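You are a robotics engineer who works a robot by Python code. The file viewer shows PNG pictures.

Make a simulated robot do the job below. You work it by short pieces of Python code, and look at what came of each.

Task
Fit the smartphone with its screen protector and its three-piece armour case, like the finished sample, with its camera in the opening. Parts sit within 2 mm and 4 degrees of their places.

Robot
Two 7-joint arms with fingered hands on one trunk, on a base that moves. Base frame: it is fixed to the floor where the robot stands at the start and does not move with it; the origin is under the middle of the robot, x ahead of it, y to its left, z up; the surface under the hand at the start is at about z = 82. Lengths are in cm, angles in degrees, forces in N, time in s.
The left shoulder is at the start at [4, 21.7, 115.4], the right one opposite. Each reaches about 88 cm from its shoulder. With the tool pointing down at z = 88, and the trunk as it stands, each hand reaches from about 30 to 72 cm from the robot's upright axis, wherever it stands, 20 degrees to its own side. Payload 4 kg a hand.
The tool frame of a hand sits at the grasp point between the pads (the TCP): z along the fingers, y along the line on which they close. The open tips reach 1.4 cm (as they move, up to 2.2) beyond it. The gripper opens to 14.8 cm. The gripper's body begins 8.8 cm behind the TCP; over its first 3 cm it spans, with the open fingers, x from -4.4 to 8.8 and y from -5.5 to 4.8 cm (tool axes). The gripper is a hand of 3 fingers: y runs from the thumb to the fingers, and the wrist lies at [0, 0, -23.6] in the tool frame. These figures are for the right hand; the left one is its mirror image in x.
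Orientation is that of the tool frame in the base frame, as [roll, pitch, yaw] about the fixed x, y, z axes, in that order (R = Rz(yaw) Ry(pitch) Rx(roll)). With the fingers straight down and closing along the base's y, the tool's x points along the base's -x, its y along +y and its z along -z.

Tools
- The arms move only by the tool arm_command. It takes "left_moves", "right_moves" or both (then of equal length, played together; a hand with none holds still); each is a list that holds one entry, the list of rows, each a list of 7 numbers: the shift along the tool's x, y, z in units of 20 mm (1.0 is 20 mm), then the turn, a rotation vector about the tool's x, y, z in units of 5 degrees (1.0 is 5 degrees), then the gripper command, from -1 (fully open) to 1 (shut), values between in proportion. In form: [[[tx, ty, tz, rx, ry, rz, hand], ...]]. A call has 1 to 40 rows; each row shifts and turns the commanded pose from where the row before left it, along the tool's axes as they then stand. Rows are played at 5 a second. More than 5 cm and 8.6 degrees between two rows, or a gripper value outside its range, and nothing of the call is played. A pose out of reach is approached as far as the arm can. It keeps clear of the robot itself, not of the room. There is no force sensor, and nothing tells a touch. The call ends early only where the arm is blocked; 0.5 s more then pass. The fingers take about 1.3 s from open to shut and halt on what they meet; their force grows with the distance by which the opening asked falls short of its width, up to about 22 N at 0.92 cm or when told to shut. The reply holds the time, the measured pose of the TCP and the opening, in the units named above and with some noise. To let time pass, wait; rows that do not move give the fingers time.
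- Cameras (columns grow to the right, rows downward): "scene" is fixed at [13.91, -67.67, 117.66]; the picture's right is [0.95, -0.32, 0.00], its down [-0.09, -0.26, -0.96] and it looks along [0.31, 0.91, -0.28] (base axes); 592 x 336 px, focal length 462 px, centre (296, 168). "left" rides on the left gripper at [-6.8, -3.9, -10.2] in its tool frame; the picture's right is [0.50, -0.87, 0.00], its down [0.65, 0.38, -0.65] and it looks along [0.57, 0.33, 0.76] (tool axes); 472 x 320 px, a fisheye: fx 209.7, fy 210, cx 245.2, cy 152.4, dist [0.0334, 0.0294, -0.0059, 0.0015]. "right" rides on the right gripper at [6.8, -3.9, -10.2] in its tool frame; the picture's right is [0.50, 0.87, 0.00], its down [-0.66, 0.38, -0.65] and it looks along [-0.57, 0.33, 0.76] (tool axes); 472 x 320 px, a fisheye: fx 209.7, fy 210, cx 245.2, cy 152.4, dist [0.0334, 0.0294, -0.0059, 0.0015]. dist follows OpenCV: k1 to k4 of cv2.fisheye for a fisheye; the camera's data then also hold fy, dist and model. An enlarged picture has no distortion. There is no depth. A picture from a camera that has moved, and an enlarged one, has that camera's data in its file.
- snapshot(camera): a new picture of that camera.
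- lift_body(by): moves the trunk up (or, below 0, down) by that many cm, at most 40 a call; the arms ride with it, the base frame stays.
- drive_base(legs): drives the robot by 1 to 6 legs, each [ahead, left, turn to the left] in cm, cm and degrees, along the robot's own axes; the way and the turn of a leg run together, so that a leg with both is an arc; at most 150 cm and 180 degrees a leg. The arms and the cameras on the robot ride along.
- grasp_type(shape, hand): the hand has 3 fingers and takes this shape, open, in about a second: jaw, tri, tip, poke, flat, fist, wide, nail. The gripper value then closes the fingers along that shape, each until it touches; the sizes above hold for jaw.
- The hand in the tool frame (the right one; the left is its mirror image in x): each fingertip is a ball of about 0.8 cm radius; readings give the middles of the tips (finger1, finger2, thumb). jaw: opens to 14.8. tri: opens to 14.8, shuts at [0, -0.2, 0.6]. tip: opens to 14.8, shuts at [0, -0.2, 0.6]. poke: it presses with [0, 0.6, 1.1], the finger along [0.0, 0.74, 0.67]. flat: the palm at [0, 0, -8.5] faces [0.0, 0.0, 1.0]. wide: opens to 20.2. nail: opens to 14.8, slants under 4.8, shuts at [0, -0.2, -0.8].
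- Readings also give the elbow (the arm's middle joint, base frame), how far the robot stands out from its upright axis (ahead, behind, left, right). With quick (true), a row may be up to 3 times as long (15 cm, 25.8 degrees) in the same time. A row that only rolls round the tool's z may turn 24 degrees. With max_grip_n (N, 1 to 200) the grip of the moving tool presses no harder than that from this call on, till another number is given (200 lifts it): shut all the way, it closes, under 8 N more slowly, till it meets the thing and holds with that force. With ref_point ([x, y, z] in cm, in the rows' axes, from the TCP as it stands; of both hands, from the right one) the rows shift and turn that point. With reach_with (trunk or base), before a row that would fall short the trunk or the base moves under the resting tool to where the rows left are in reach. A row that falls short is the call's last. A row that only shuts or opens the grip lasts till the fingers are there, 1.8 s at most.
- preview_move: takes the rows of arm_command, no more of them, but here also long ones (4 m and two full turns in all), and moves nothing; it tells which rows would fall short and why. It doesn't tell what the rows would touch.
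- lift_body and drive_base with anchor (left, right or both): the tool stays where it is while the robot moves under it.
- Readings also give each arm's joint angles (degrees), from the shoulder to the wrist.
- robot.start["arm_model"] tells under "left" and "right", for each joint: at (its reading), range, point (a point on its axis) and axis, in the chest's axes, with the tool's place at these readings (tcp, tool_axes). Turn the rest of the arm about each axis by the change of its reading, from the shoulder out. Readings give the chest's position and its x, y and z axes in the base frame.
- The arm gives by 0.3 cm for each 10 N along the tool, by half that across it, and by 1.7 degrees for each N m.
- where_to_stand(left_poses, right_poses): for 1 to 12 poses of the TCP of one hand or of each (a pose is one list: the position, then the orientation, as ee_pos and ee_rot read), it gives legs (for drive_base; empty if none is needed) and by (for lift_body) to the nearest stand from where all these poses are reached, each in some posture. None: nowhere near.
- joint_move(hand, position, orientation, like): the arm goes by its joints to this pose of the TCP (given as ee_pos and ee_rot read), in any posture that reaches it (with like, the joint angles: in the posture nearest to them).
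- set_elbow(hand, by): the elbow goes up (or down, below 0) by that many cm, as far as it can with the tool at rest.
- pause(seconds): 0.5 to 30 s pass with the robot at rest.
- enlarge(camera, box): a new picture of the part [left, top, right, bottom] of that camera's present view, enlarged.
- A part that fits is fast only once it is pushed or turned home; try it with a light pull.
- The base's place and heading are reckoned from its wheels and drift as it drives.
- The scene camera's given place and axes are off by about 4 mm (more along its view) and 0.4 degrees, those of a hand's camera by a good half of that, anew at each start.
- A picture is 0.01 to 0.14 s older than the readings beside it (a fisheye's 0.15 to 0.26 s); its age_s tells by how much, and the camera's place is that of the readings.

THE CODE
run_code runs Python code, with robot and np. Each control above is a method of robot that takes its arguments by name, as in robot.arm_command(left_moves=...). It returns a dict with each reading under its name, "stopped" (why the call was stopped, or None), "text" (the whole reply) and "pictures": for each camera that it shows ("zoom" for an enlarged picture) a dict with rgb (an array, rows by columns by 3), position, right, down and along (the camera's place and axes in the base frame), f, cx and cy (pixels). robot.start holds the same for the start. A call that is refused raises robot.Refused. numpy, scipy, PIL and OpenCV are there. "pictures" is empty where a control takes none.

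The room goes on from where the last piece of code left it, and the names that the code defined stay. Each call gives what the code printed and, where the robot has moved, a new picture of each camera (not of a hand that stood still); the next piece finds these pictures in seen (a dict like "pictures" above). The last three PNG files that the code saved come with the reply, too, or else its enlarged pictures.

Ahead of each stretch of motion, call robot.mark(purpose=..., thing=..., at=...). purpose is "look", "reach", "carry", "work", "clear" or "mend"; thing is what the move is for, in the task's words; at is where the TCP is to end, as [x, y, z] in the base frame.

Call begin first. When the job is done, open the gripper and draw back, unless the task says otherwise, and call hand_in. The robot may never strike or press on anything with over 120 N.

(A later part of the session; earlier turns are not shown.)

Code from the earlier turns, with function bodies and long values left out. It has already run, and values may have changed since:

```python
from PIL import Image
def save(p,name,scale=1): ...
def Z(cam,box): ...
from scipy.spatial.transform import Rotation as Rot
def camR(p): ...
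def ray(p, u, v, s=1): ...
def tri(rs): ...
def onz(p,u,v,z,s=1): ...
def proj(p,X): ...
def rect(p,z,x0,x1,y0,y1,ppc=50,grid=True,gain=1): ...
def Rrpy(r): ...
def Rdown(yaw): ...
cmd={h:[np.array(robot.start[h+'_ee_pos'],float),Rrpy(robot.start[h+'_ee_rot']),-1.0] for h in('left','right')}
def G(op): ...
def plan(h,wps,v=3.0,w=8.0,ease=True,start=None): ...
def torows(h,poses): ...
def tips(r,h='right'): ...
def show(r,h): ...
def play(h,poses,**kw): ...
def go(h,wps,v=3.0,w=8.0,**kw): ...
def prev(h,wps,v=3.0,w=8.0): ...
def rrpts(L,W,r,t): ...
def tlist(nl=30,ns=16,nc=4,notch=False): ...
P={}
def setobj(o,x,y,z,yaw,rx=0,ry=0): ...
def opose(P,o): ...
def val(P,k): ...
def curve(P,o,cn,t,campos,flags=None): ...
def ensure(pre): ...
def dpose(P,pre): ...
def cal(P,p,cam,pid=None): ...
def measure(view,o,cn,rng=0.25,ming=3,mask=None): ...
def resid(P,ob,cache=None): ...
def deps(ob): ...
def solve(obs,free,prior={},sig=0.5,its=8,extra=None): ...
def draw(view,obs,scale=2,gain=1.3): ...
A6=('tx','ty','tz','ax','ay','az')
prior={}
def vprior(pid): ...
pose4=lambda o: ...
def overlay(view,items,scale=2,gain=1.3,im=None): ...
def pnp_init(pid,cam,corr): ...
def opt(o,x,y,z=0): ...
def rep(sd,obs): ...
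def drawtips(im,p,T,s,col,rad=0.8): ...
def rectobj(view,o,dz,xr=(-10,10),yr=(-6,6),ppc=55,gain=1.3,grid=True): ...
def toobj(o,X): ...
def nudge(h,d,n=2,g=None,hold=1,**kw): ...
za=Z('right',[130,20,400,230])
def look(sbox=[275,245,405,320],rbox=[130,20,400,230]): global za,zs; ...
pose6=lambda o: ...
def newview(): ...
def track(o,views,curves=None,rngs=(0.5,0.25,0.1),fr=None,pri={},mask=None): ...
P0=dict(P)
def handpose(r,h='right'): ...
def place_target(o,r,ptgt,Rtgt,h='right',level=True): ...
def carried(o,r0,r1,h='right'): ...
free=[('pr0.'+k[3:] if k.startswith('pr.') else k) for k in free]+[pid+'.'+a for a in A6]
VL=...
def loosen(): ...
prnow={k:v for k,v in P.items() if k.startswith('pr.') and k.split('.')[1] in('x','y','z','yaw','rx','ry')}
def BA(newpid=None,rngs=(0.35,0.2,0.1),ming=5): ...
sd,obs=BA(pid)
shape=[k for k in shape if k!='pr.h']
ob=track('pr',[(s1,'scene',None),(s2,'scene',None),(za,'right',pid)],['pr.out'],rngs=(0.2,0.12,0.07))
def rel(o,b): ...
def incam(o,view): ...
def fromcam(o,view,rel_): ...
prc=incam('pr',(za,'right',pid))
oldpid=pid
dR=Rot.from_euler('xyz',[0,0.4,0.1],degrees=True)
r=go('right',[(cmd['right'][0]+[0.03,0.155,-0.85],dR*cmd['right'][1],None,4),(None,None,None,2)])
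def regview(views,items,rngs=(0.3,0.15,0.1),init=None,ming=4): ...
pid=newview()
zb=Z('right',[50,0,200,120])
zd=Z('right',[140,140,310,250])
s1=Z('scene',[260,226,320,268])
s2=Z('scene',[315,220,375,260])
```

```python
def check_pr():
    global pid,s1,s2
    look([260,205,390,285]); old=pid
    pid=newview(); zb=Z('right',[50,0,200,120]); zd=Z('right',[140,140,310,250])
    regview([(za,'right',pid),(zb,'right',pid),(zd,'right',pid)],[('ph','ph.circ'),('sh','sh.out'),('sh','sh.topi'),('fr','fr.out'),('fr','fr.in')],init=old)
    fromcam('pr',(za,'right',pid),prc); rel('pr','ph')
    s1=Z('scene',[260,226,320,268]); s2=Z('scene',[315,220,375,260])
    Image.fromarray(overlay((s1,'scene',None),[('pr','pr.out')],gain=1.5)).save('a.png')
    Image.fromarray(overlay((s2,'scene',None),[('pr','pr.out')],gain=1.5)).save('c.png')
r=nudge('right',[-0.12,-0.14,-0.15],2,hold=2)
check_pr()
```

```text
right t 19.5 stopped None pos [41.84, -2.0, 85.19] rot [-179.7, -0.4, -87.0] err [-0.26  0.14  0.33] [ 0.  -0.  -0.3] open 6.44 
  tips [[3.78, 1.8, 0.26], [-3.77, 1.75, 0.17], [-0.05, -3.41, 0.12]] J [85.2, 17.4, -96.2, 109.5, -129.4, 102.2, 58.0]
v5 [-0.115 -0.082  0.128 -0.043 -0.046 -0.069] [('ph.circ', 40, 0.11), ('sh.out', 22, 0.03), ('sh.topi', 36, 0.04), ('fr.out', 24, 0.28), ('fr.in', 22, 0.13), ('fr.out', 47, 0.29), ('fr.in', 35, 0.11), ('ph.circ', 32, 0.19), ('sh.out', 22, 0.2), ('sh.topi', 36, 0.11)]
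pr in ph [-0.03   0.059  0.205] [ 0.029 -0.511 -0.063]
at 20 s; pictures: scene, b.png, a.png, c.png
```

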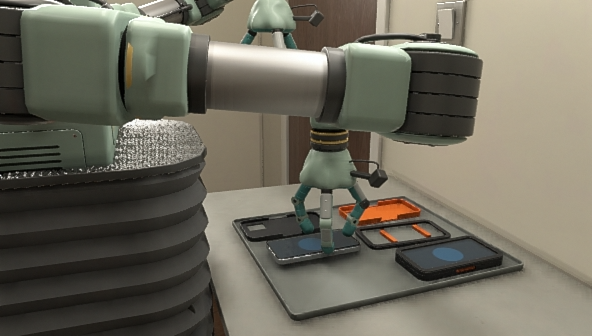

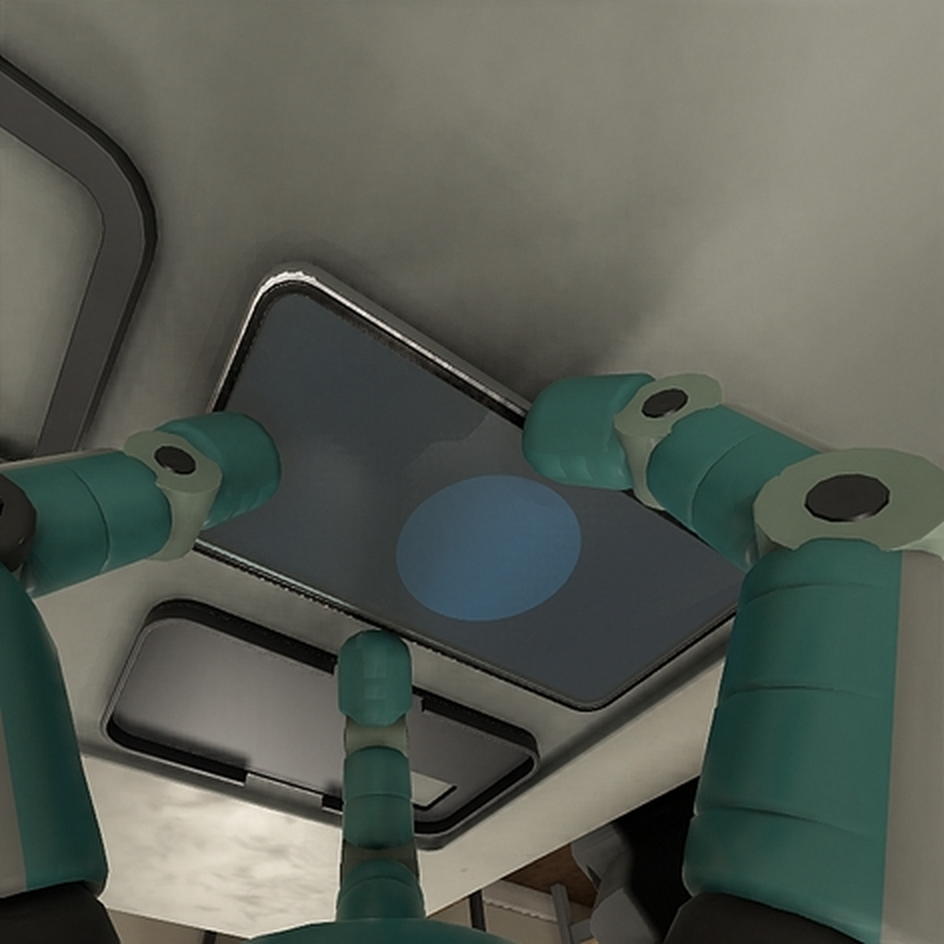

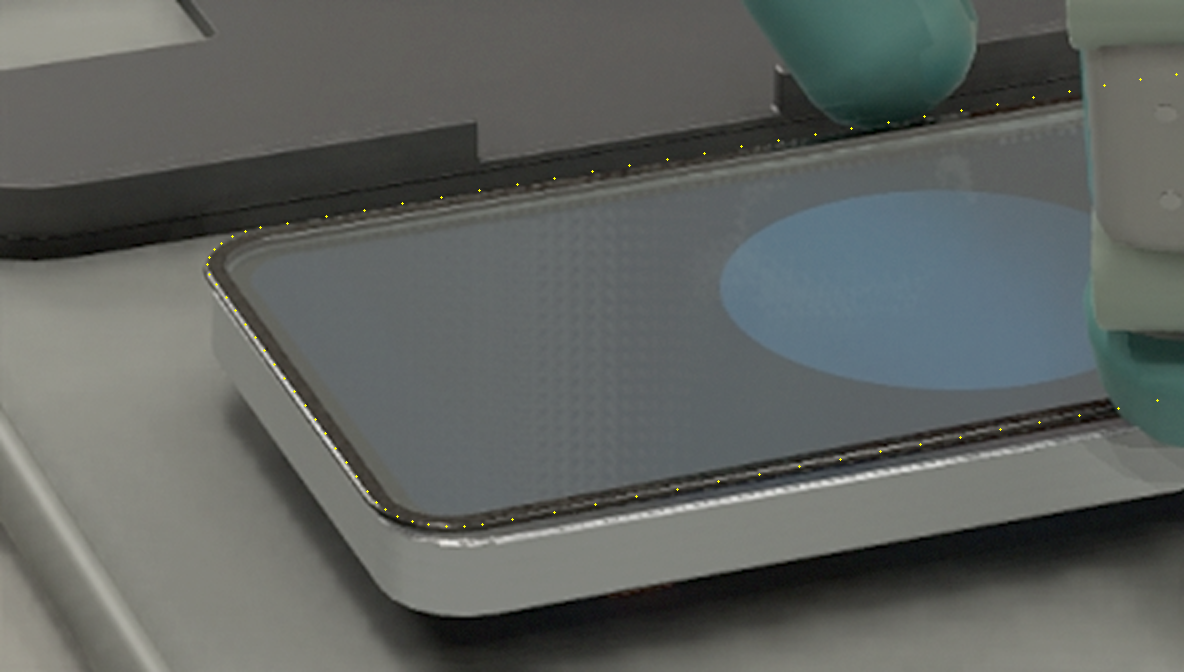

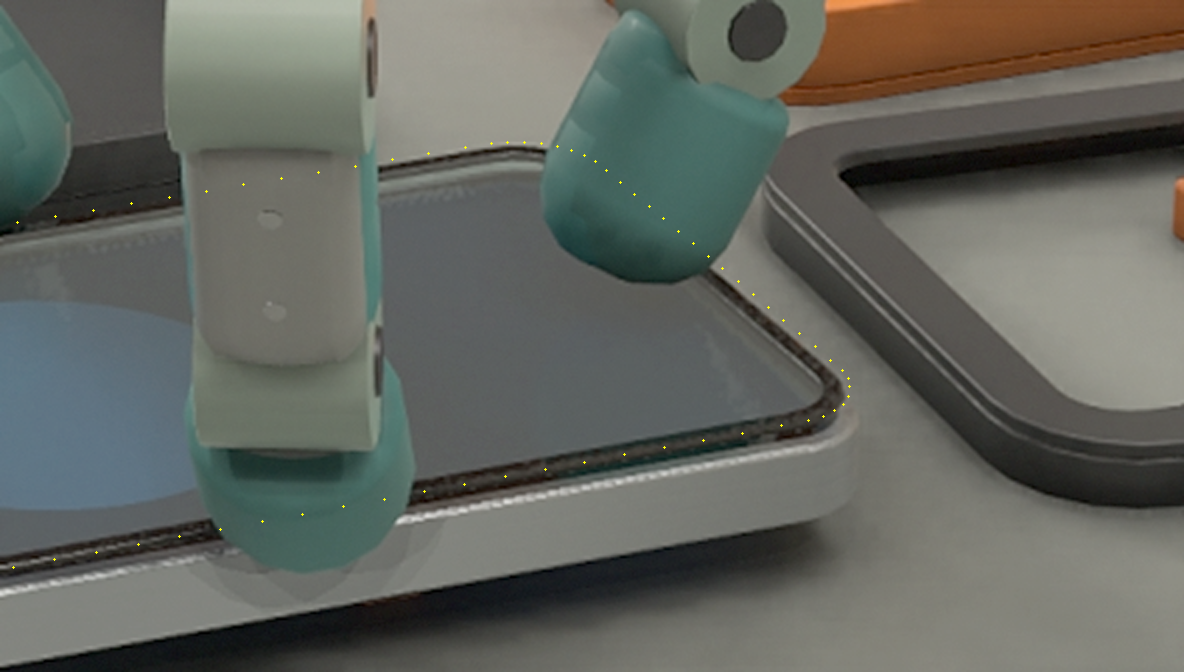

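```python
c0=cmd['right'][0]
r=go('right',[(c0+[0.1,0,0.3],None,None,1),(c0+[0.25,0,0.5],None,G(6.9),1),(None,None,None,3)])
look([260,205,390,285]); old=pid
pid=newview(); zb=Z('right',[50,0,200,120]); zd=Z('right',[140,140,310,250])
regview([(za,'right',pid),(zb,'right',pid),(zd,'right',pid)],[('ph','ph.circ'),('sh','sh.out'),('sh','sh.topi'),('fr','fr.out'),('fr','fr.in')],init=old)
s1=Z('scene',[260,226,320,268]); s2=Z('scene',[315,220,375,260])
ob=track('pr',[(s1,'scene',None),(s2,'scene',None),(za,'right',pid)],['pr.out'],rngs=(0.25,0.12,0.07)); rel('pr','ph')
Image.fromarray(overlay((s1,'scene',None),[('pr','pr.out')],gain=1.5)).save('a.png')
Image.fromarray(overlay((s2,'scene',None),[('pr','pr.out')],gain=1.5)).save('c.png')
```

```text
right t 21.2 stopped None pos [42.14, -2.16, 85.66] rot [-179.7, -0.4, -87.0] err [-0.21 -0.02  0.3 ] [ 0.  -0.  -0.3] open 6.95 
  tips [[3.74, 2.13, 0.4], [-3.87, 2.25, 0.51], [-0.01, -4.21, 0.35]] J [85.6, 17.5, -96.0, 109.2, -129.0, 102.4, 57.5]
v6 [ 0.11  -0.018  0.091 -0.034 -0.11  -0.056] [('ph.circ', 40, 0.13), ('sh.out', 22, 0.04), ('sh.topi', 35, 0.03), ('fr.out', 22, 0.36), ('fr.in', 22, 0.17), ('fr.out', 47, 0.35), ('fr.in', 35, 0.12), ('ph.circ', 33, 0.18), ('sh.out', 22, 0.21), ('sh.topi', 35, 0.12)]
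pr {'x': (39.185, 0.006), 'y': (-2.261, 0.011), 'z': (84.077, 0.007), 'yaw': (3.604, 0.066), 'rx': (1.789, 0.051), 'ry': (0.524, 0.035)} [(38, 0.16), (33, 0.2), (53, 0.22)]
pr in ph [-0.062 -0.008  0.138] [1.789 0.524 1.102]
at 21 s; pictures: scene, right, b.png, a.png, c.png
```

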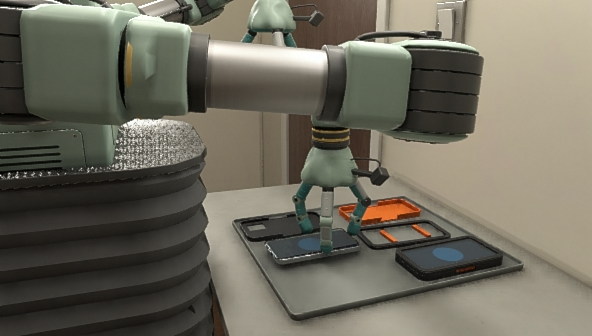

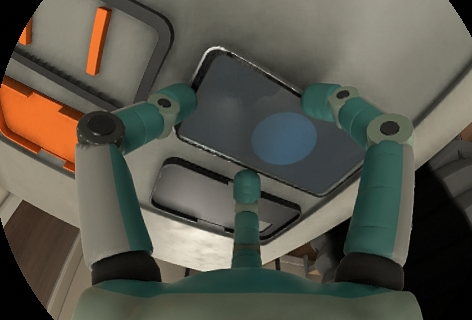

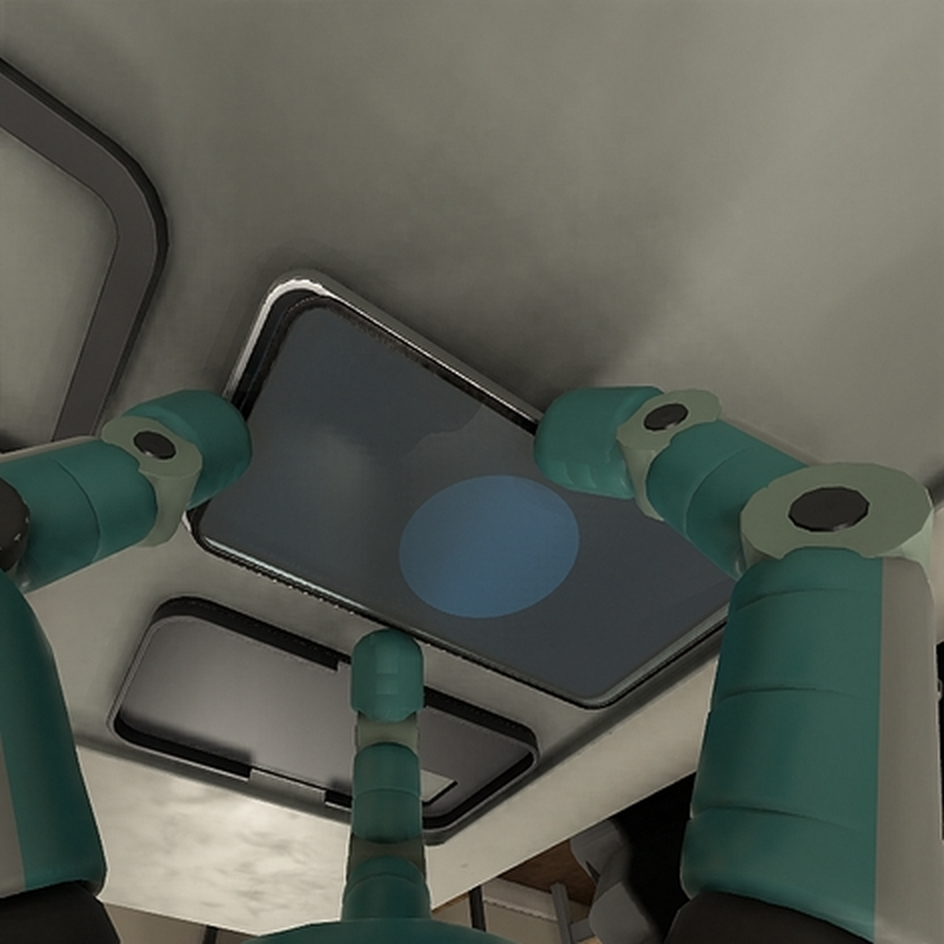

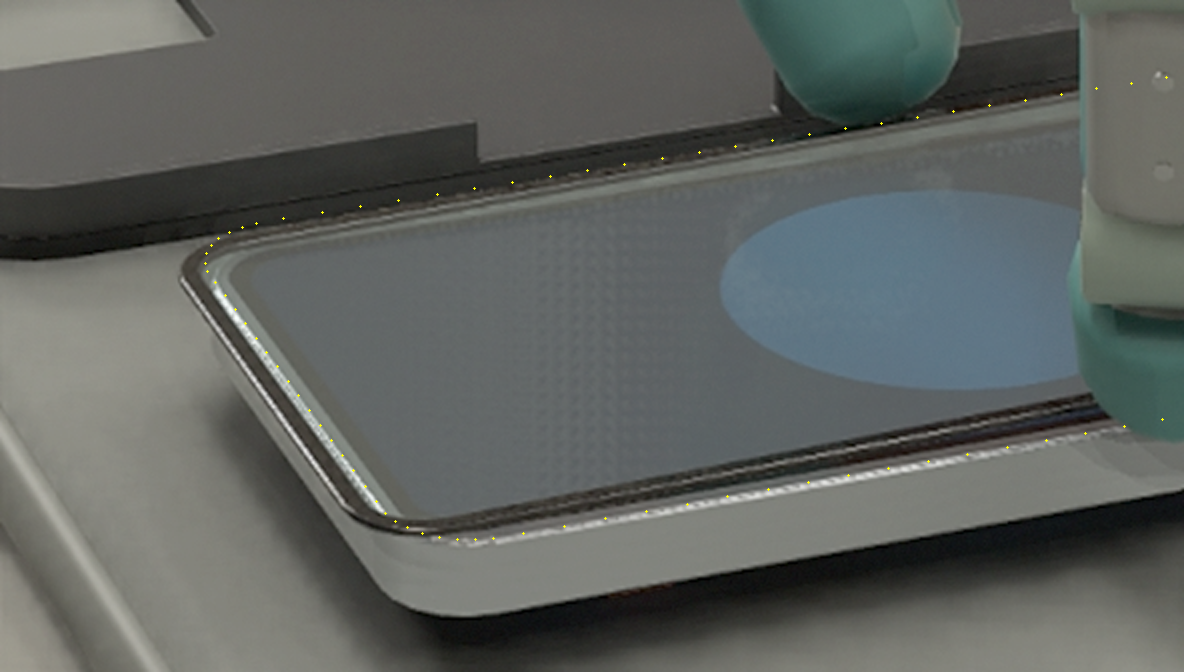

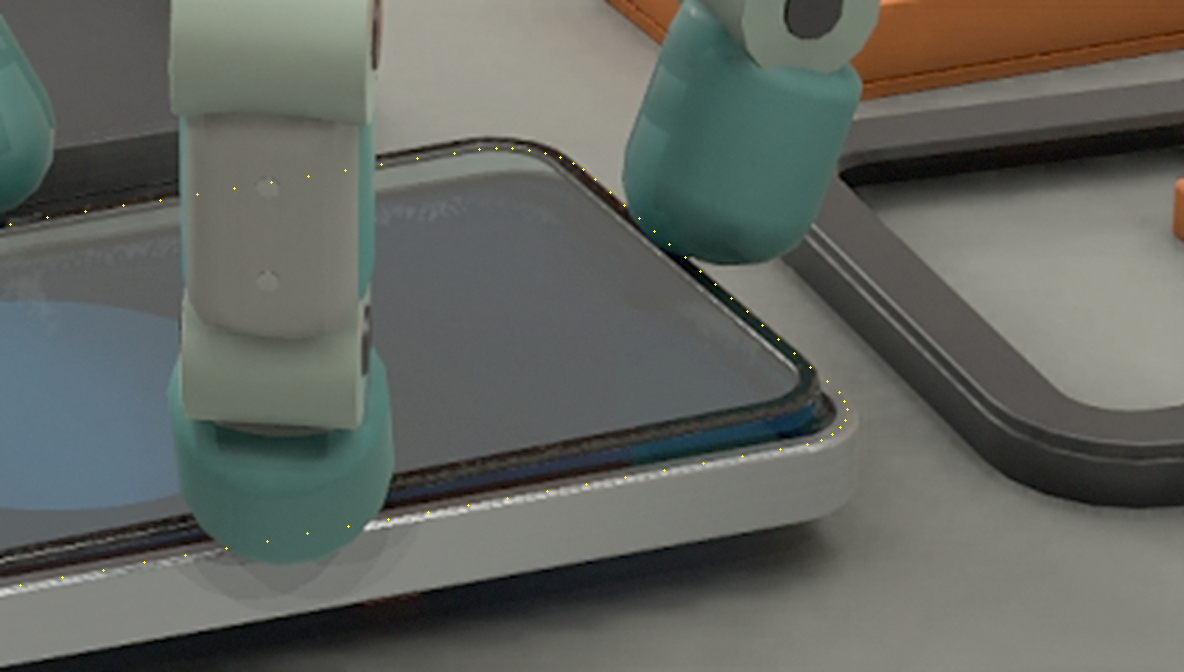

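```python
def setrel(o,b,x,y,z,yaw=0,rx=0,ry=0):
    q,Q=opose(P,b); p=q+Q.apply([x,y,z]); e=(Q*Rot.from_euler('xyz',[rx,ry,yaw],degrees=True)).as_euler('xyz',degrees=True); setobj(o,*p,e[2],e[0],e[1])
setrel('pr','ph',-0.3,0,0.25,0,0,-1.3)
h1=Z('right',[185,35,265,115]); h2=Z('right',[280,150,350,215])
ob=track('pr',[(s1,'scene',None),(s2,'scene',None),(za,'right',pid)],['pr.out','pr.in'],rngs=(0.08,0.06,0.05)); rel('pr','ph')
Image.fromarray(np.vstack([overlay((s1,'scene',None),[('pr','pr.out'),('pr','pr.in')],gain=1.5)[150:600],overlay((s2,'scene',None),[('pr','pr.out'),('pr','pr.in')],gain=1.5)[100:600]])).save('a.png')
Image.fromarray(overlay((h1,'right',pid),[('pr','pr.out'),('pr','pr.in')],gain=1.6)).save('b.png')
Image.fromarray(overlay((h2,'right',pid),[('pr','pr.out'),('pr','pr.in')],gain=1.6)).save('c.png')
```

```text
pr {'x': (38.945, 0.004), 'y': (-2.293, 0.008), 'z': (84.212, 0.005), 'yaw': (2.39, 0.056), 'rx': (-0.331, 0.03), 'ry': (-1.141, 0.026)} [(30, 0.26), (41, 0.9), (15, 0.61), (38, 0.34), (61, 0.61), (71, 0.74)]
pr in ph [-0.303 -0.03   0.273] [-0.331 -1.141 -0.111]
at 21 s; pictures: a.png, b.png, c.png
```

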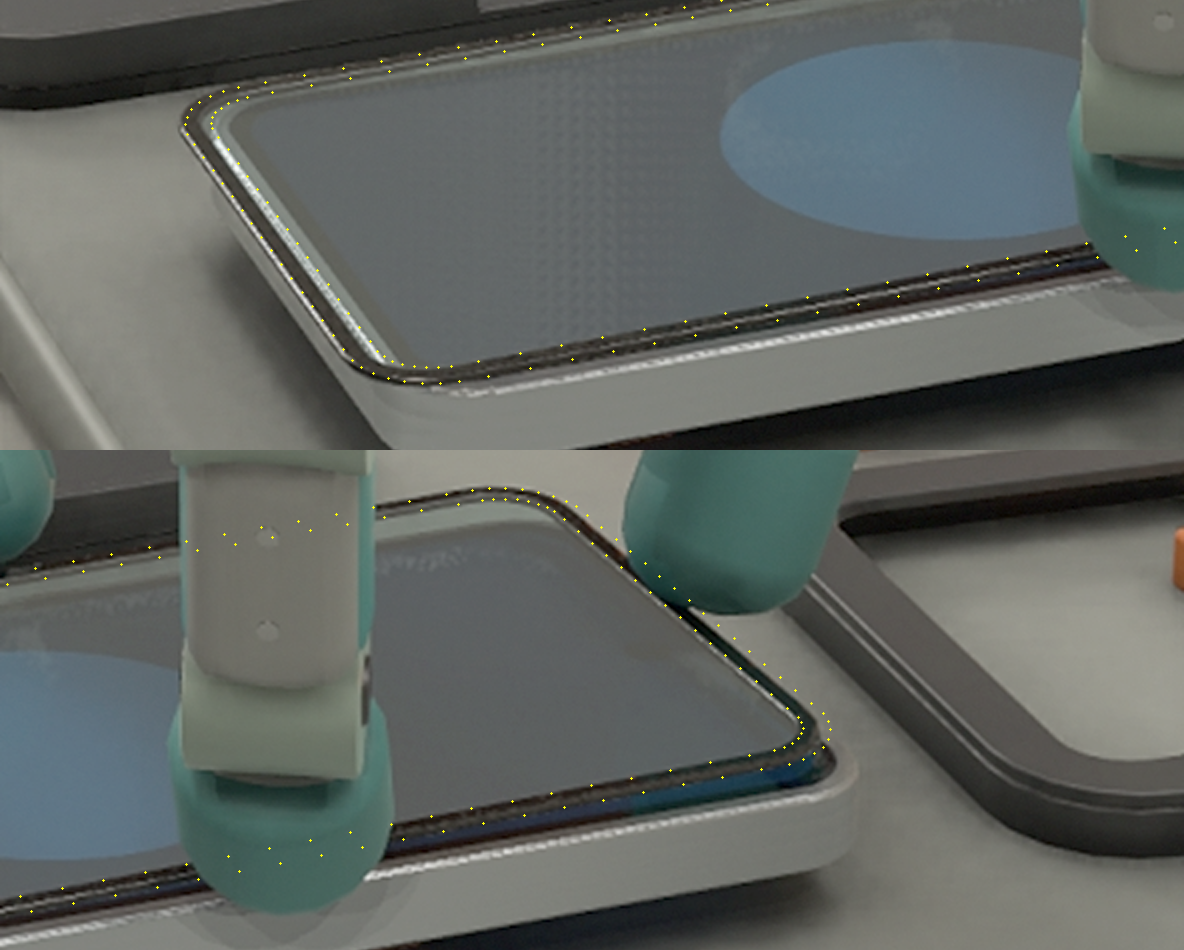

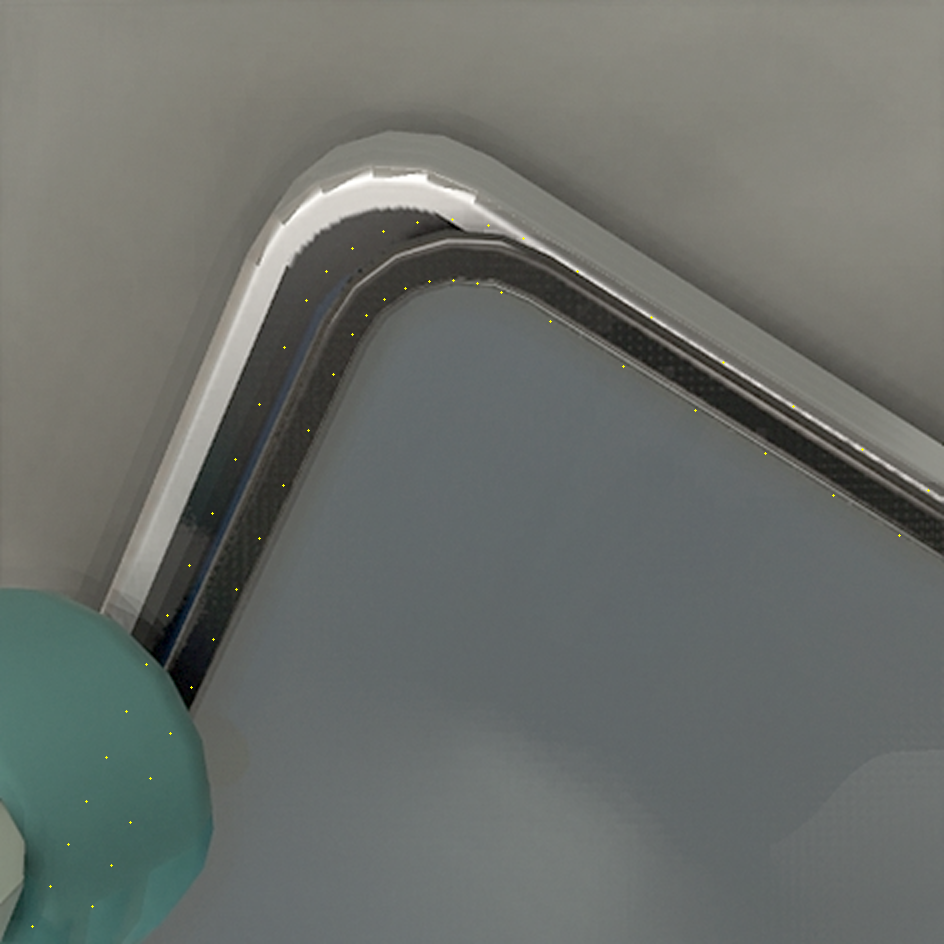

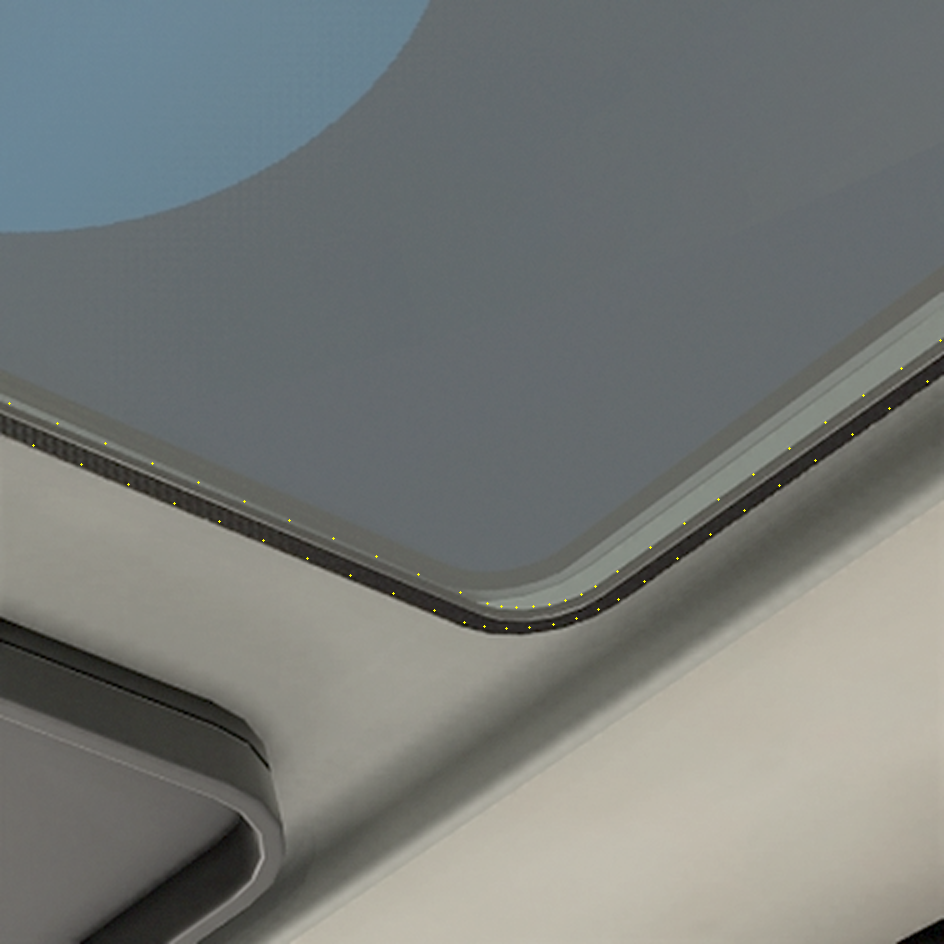

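```python
setrel('pr','ph',-0.39,0.0,0.27,0,0,-1.14)
prc=incam('pr',(za,'right',pid))
r=nudge('right',[0.42,0.02,-0.1],2,hold=2)
check_pr()
h1=Z('right',[185,35,265,115]);Image.fromarray(overlay((h1,'right',pid),[('pr','pr.out'),('pr','pr.in')],gain=1.6)).save('b.png')
```

```text
right t 22.2 stopped None pos [42.6, -1.98, 85.43] rot [-179.7, -0.4, -87.0] err [-0.17  0.14  0.17] [ 0.  -0.  -0.3] open 6.92 
  tips [[3.82, 2.06, 0.39], [-3.76, 2.07, 0.37], [-0.01, -4.21, 0.35]] J [85.5, 17.4, -96.1, 108.3, -128.9, 102.1, 56.9]
v7 [-0.023  0.02   0.224 -0.078  0.111 -0.111] [('ph.circ', 40, 0.13), ('sh.out', 23, 0.03), ('sh.topi', 34, 0.04), ('fr.out', 20, 0.35), ('fr.in', 22, 0.15), ('fr.out', 43, 0.35), ('fr.in', 34, 0.11), ('ph.circ', 30, 0.17), ('sh.out', 23, 0.21), ('sh.topi', 34, 0.1)]
pr in ph [-0.015  0.011  0.125] [-0.011 -1.111 -0.001]
at 22 s; pictures: scene, right, a.png, c.png, b.png
```

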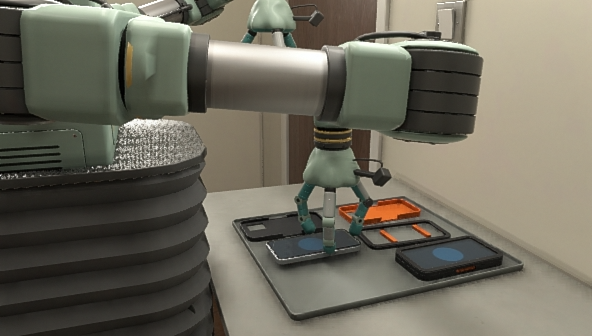

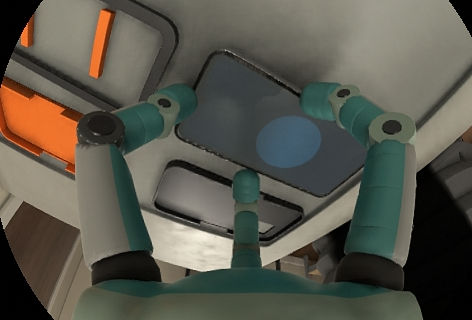

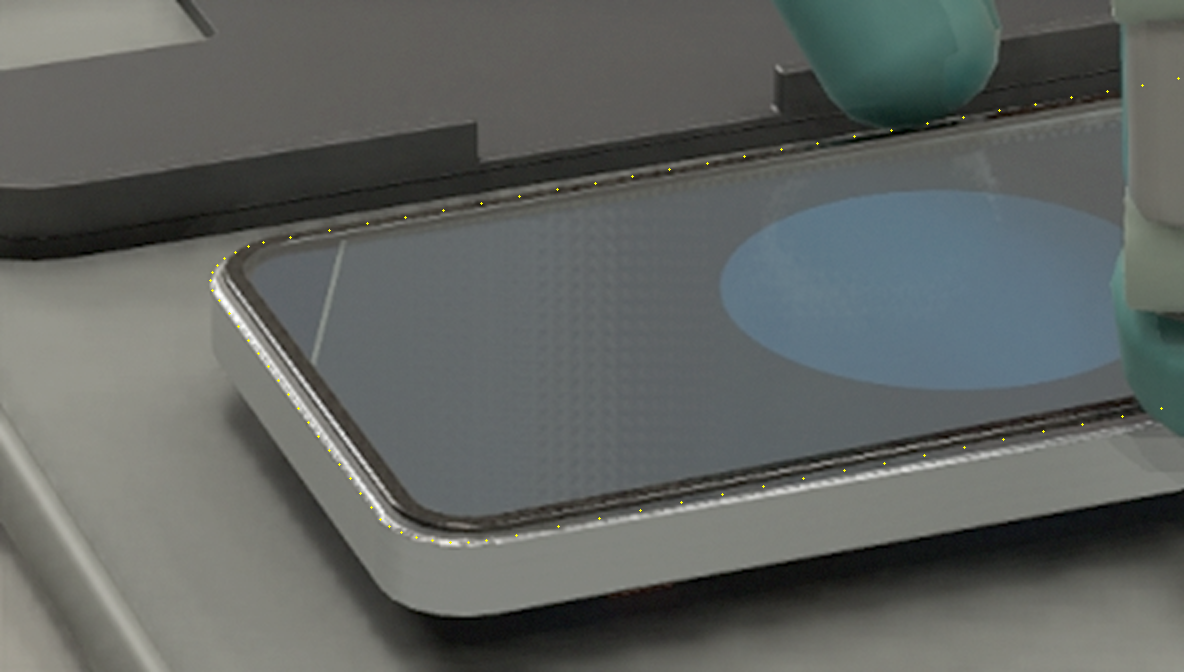

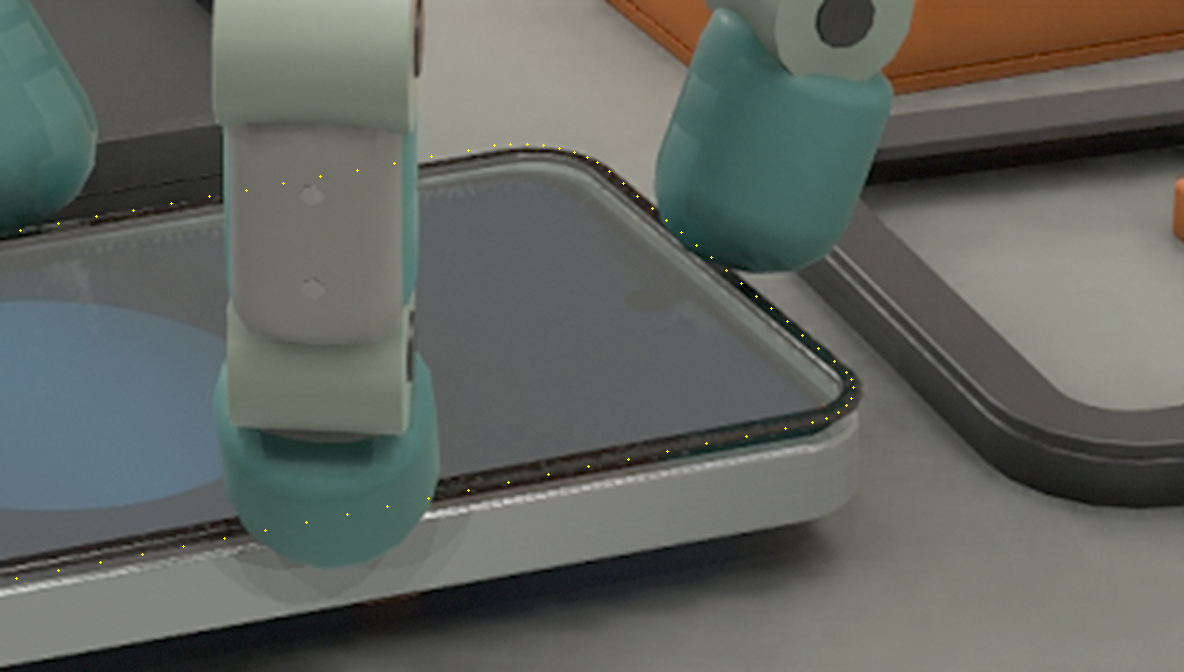

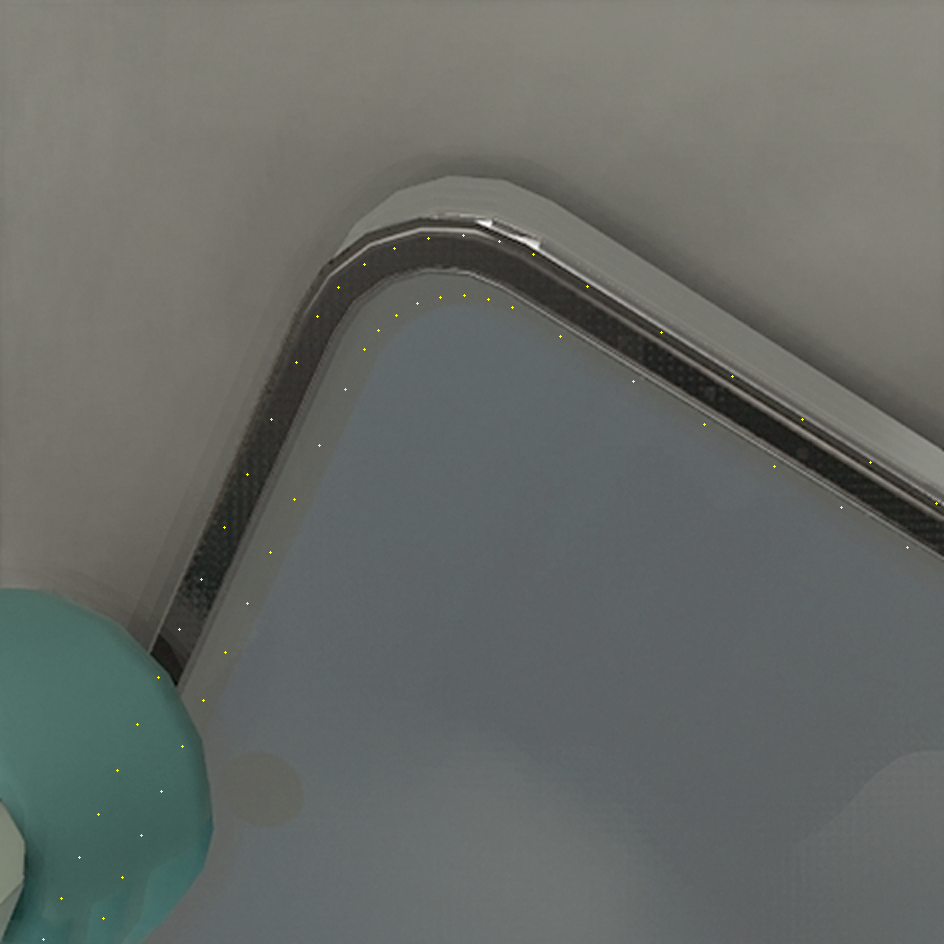

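```python
robot.mark(purpose='clear',thing='screen protector',at=[42.6,-2.0,87.0])
c0=cmd['right'][0]
r=go('right',[(c0+[0,0,0.1],None,G(8.8),1),(None,None,None,2),(c0+[0,0,1.6],None,None,2),(None,None,None,1)])
look([260,205,390,285]); old=pid
pid=newview(); zb=Z('right',[50,0,200,120]); zd=Z('right',[140,140,310,250])
regview([(za,'right',pid),(zb,'right',pid),(zd,'right',pid)],[('ph','ph.circ'),('sh','sh.out'),('sh','sh.topi'),('fr','fr.out'),('fr','fr.in')],init=old)
setrel('pr','ph',0,0,0.08)
s1=Z('scene',[260,226,320,268]); s2=Z('scene',[315,220,375,260])
Image.fromarray(np.vstack([overlay((s1,'scene',None),[('pr','pr.in')],gain=1.5)[150:650],overlay((s2,'scene',None),[('pr','pr.in')],gain=1.5)[100:600]])).save('a.png')
h1=Z('right',[185,35,265,115]);h2=Z('right',[275,140,355,220])
Image.fromarray(overlay((h1,'right',pid),[('pr','pr.out'),('pr','pr.in')],gain=1.6)).save('b.png')
Image.fromarray(overlay((h2,'right',pid),[('pr','pr.out'),('pr','pr.in')],gain=1.6)).save('c.png')
```

```text
right t 23.7 stopped None pos [42.51, -2.16, 86.97] rot [-179.7, -0.4, -87.0] err [-0.26 -0.04  0.11] [ 0.  -0.  -0.3] open 8.82 
  tips [[4.45, 2.71, 0.66], [-4.55, 2.6, 0.6], [0.03, -5.19, 0.6]] J [87.2, 17.6, -95.2, 109.0, -127.5, 103.3, 56.5]
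v8 [-0.095 -0.052  0.228 -0.027 -0.034  0.029] [('ph.circ', 40, 0.11), ('sh.out', 23, 0.03), ('sh.topi', 34, 0.05), ('fr.out', 20, 0.27), ('fr.in', 21, 0.22), ('fr.out', 49, 0.31), ('fr.in', 33, 0.12), ('ph.circ', 28, 0.13), ('sh.out', 23, 0.2), ('sh.topi', 34, 0.1)]
at 24 s; pictures: scene, right, a.png, b.png, c.png
```

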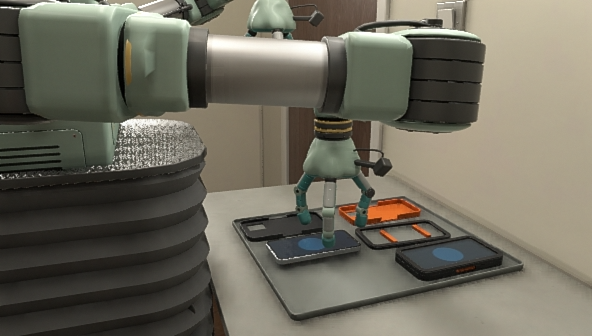

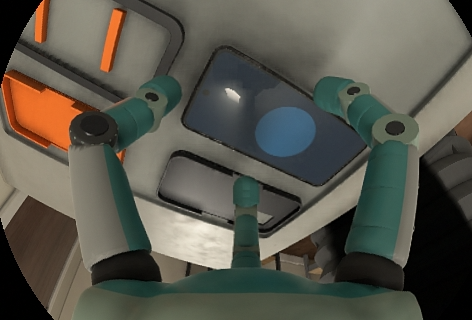

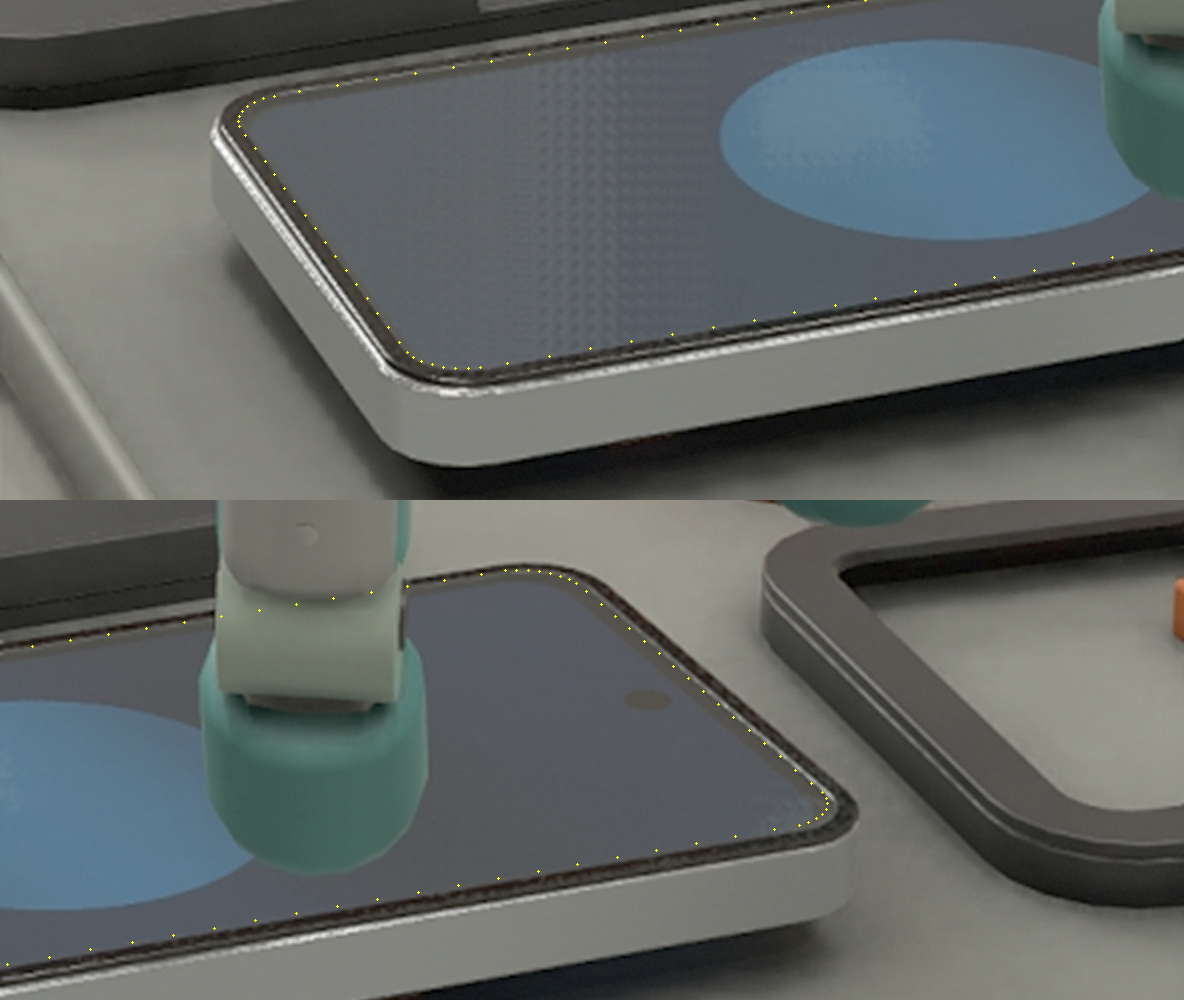

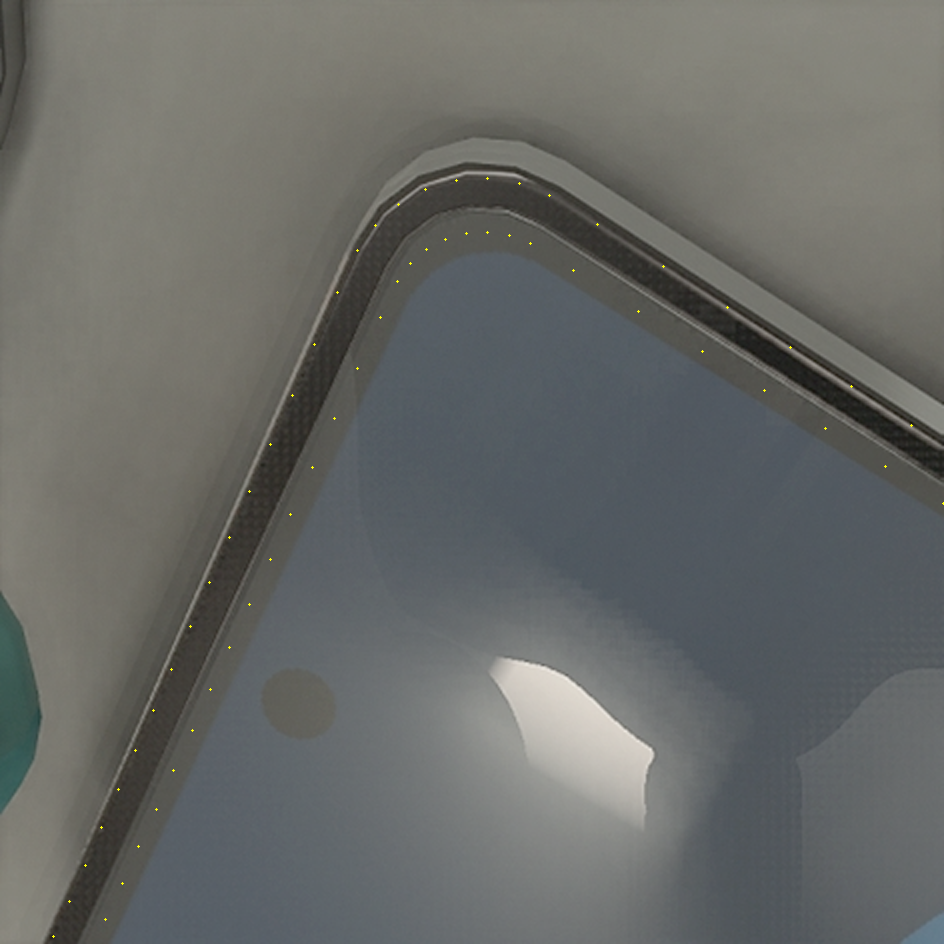

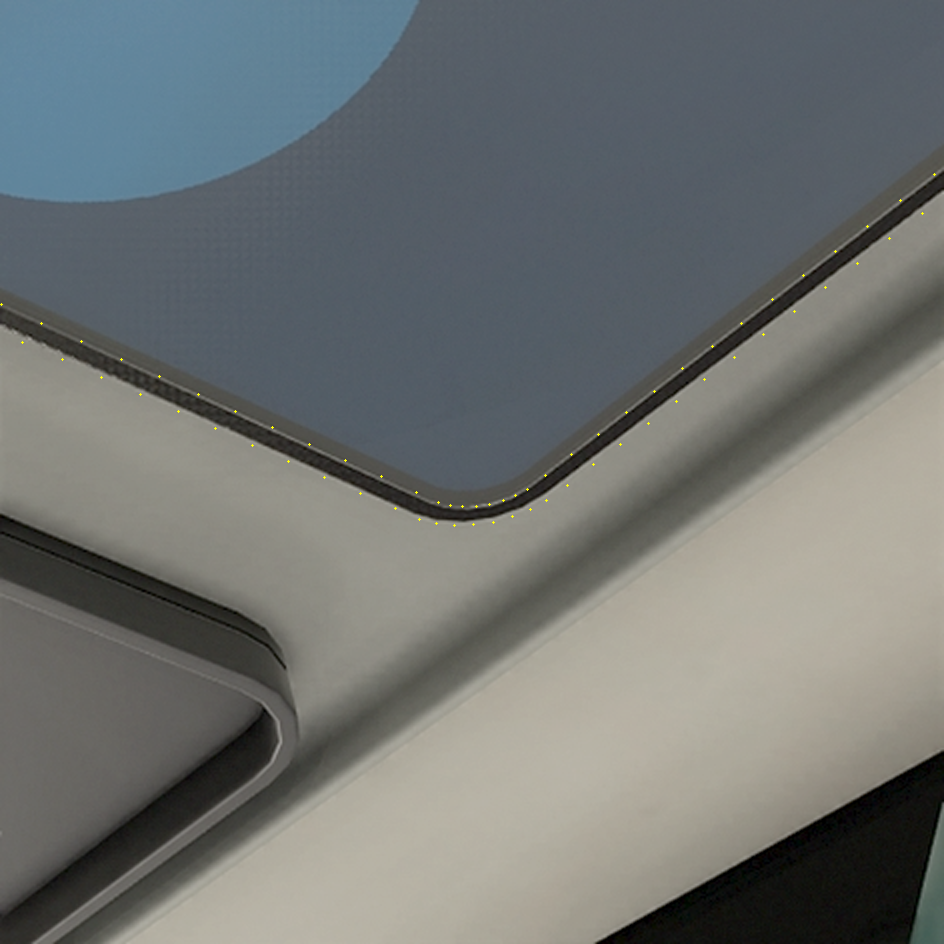

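```python
pc=opt('ph',0,0)
robot.mark(purpose='work',thing='screen protector (press it onto the phone)',at=[float(pc[0]),float(pc[1]),85.4])
r=robot.grasp_type(shape='jaw',hand='right'); cmd['right'][2]=-1.0; show(r,'right')
OFF=np.array([-0.17,0.05,0.2])   # reading minus command, typical
r=go('right',[(np.array([pc[0],pc[1],87.0])-OFF,Rdown(92.5),G(2.6),5),(np.array([pc[0],pc[1],86.3])-OFF,None,None,2)],max_grip_n=200)
look([260,205,390,285]); print(toobj('ph',tips(r)))
```

```text
right t 24.6 stopped None pos [42.55, -2.12, 86.98] rot [-179.7, -0.4, -87.0] err [-0.22 -0.    0.12] [ 0.  -0.  -0.3] open 14.04 
  tips [[6.99, 4.11, 0.6], [-7.11, 4.1, 0.66], [0.04, -8.05, 0.62]] J [87.2, 17.6, -95.2, 108.9, -127.5, 103.2, 56.4]
right t 26.8 stopped None pos [39.26, -2.22, 86.23] rot [180.0, -0.3, -87.5] err [-0.16  0.08  0.13] [-0.3 -0.   0. ] open 2.98 
  tips [[1.88, 1.06, 0.55], [-1.95, 1.18, 0.6], [-0.01, -2.47, 0.51]] J [85.6, 18.0, -95.3, 115.3, -129.4, 104.0, 62.6]
[[-1.045 -1.854  1.751]
 [-1.165  1.976  1.681]
 [ 2.485  0.036  1.781]]
at 27 s; pictures: scene, right, a.png, b.png
```

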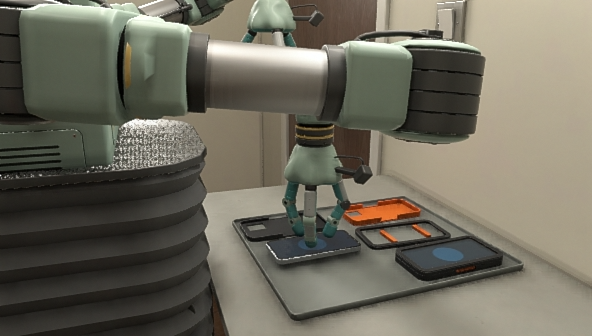

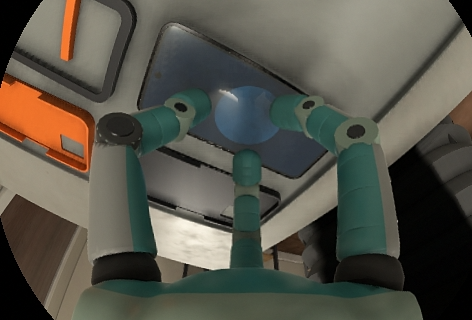

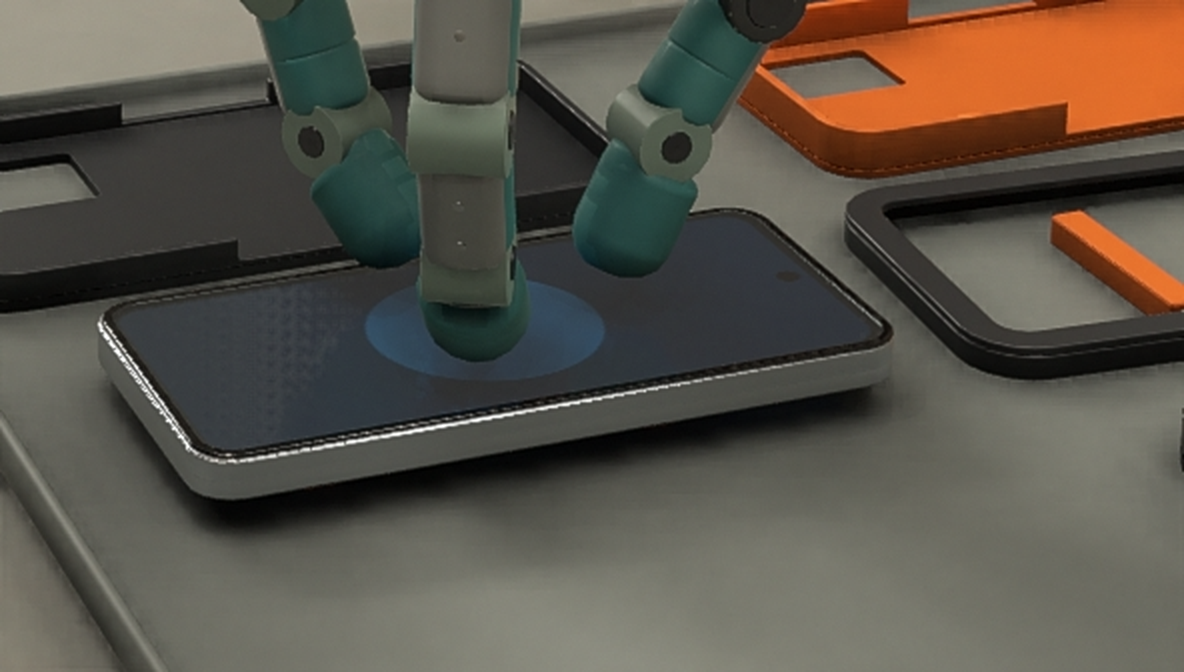

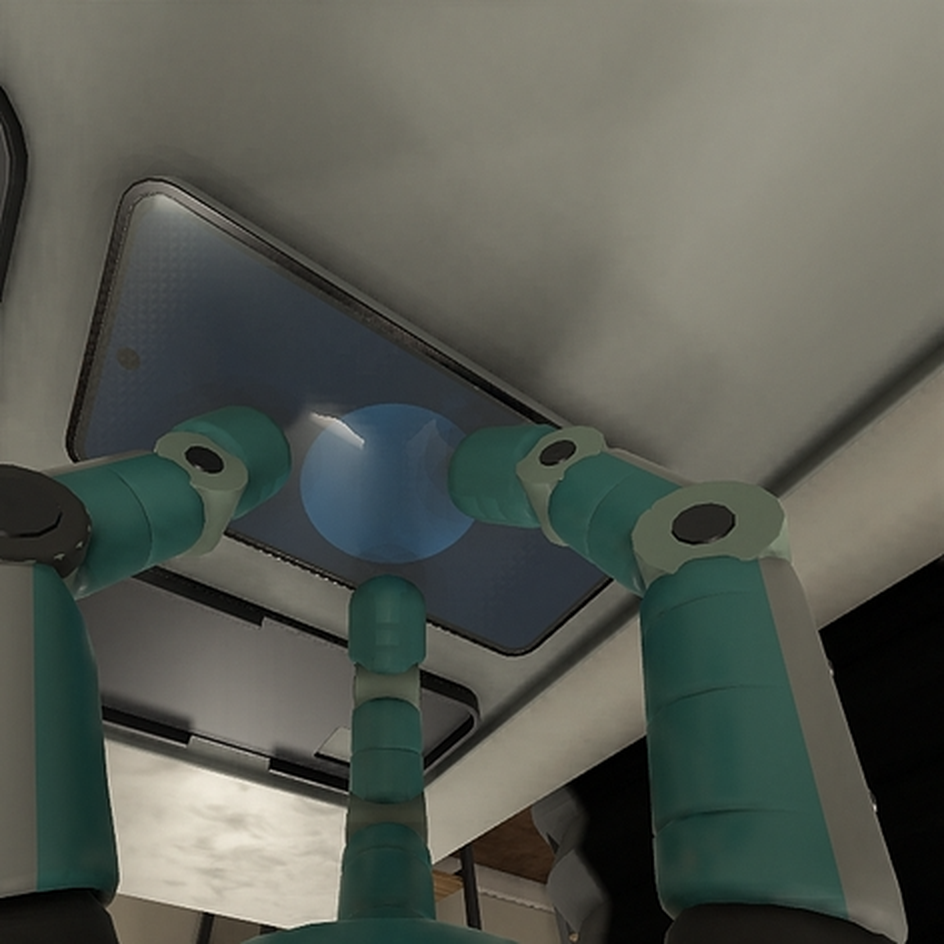

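```python
r=go('right',[(cmd['right'][0]+[0,0,-0.6],None,None,2),(cmd['right'][0]+[0,0,-1.5],None,None,4),(None,None,None,3)])
look([260,205,390,285]); print(toobj('ph',tips(r)))
```

```text
right t 28.8 stopped None pos [39.4, -2.21, 85.55] rot [-179.9, -0.2, -87.4] err [-0.02  0.09  0.95] [-0.2 -0.1  0.1] open 2.57 
  tips [[1.79, 1.0, 0.6], [-1.85, 1.07, 0.56], [0.01, -2.0, 0.56]] J [84.8, 17.9, -95.9, 114.6, -130.2, 103.3, 62.5]
[[-0.841 -1.761  1.015]
 [-0.917  1.879  1.043]
 [ 2.156  0.025  1.055]]
at 29 s; pictures: scene, right, a.png, b.png
```

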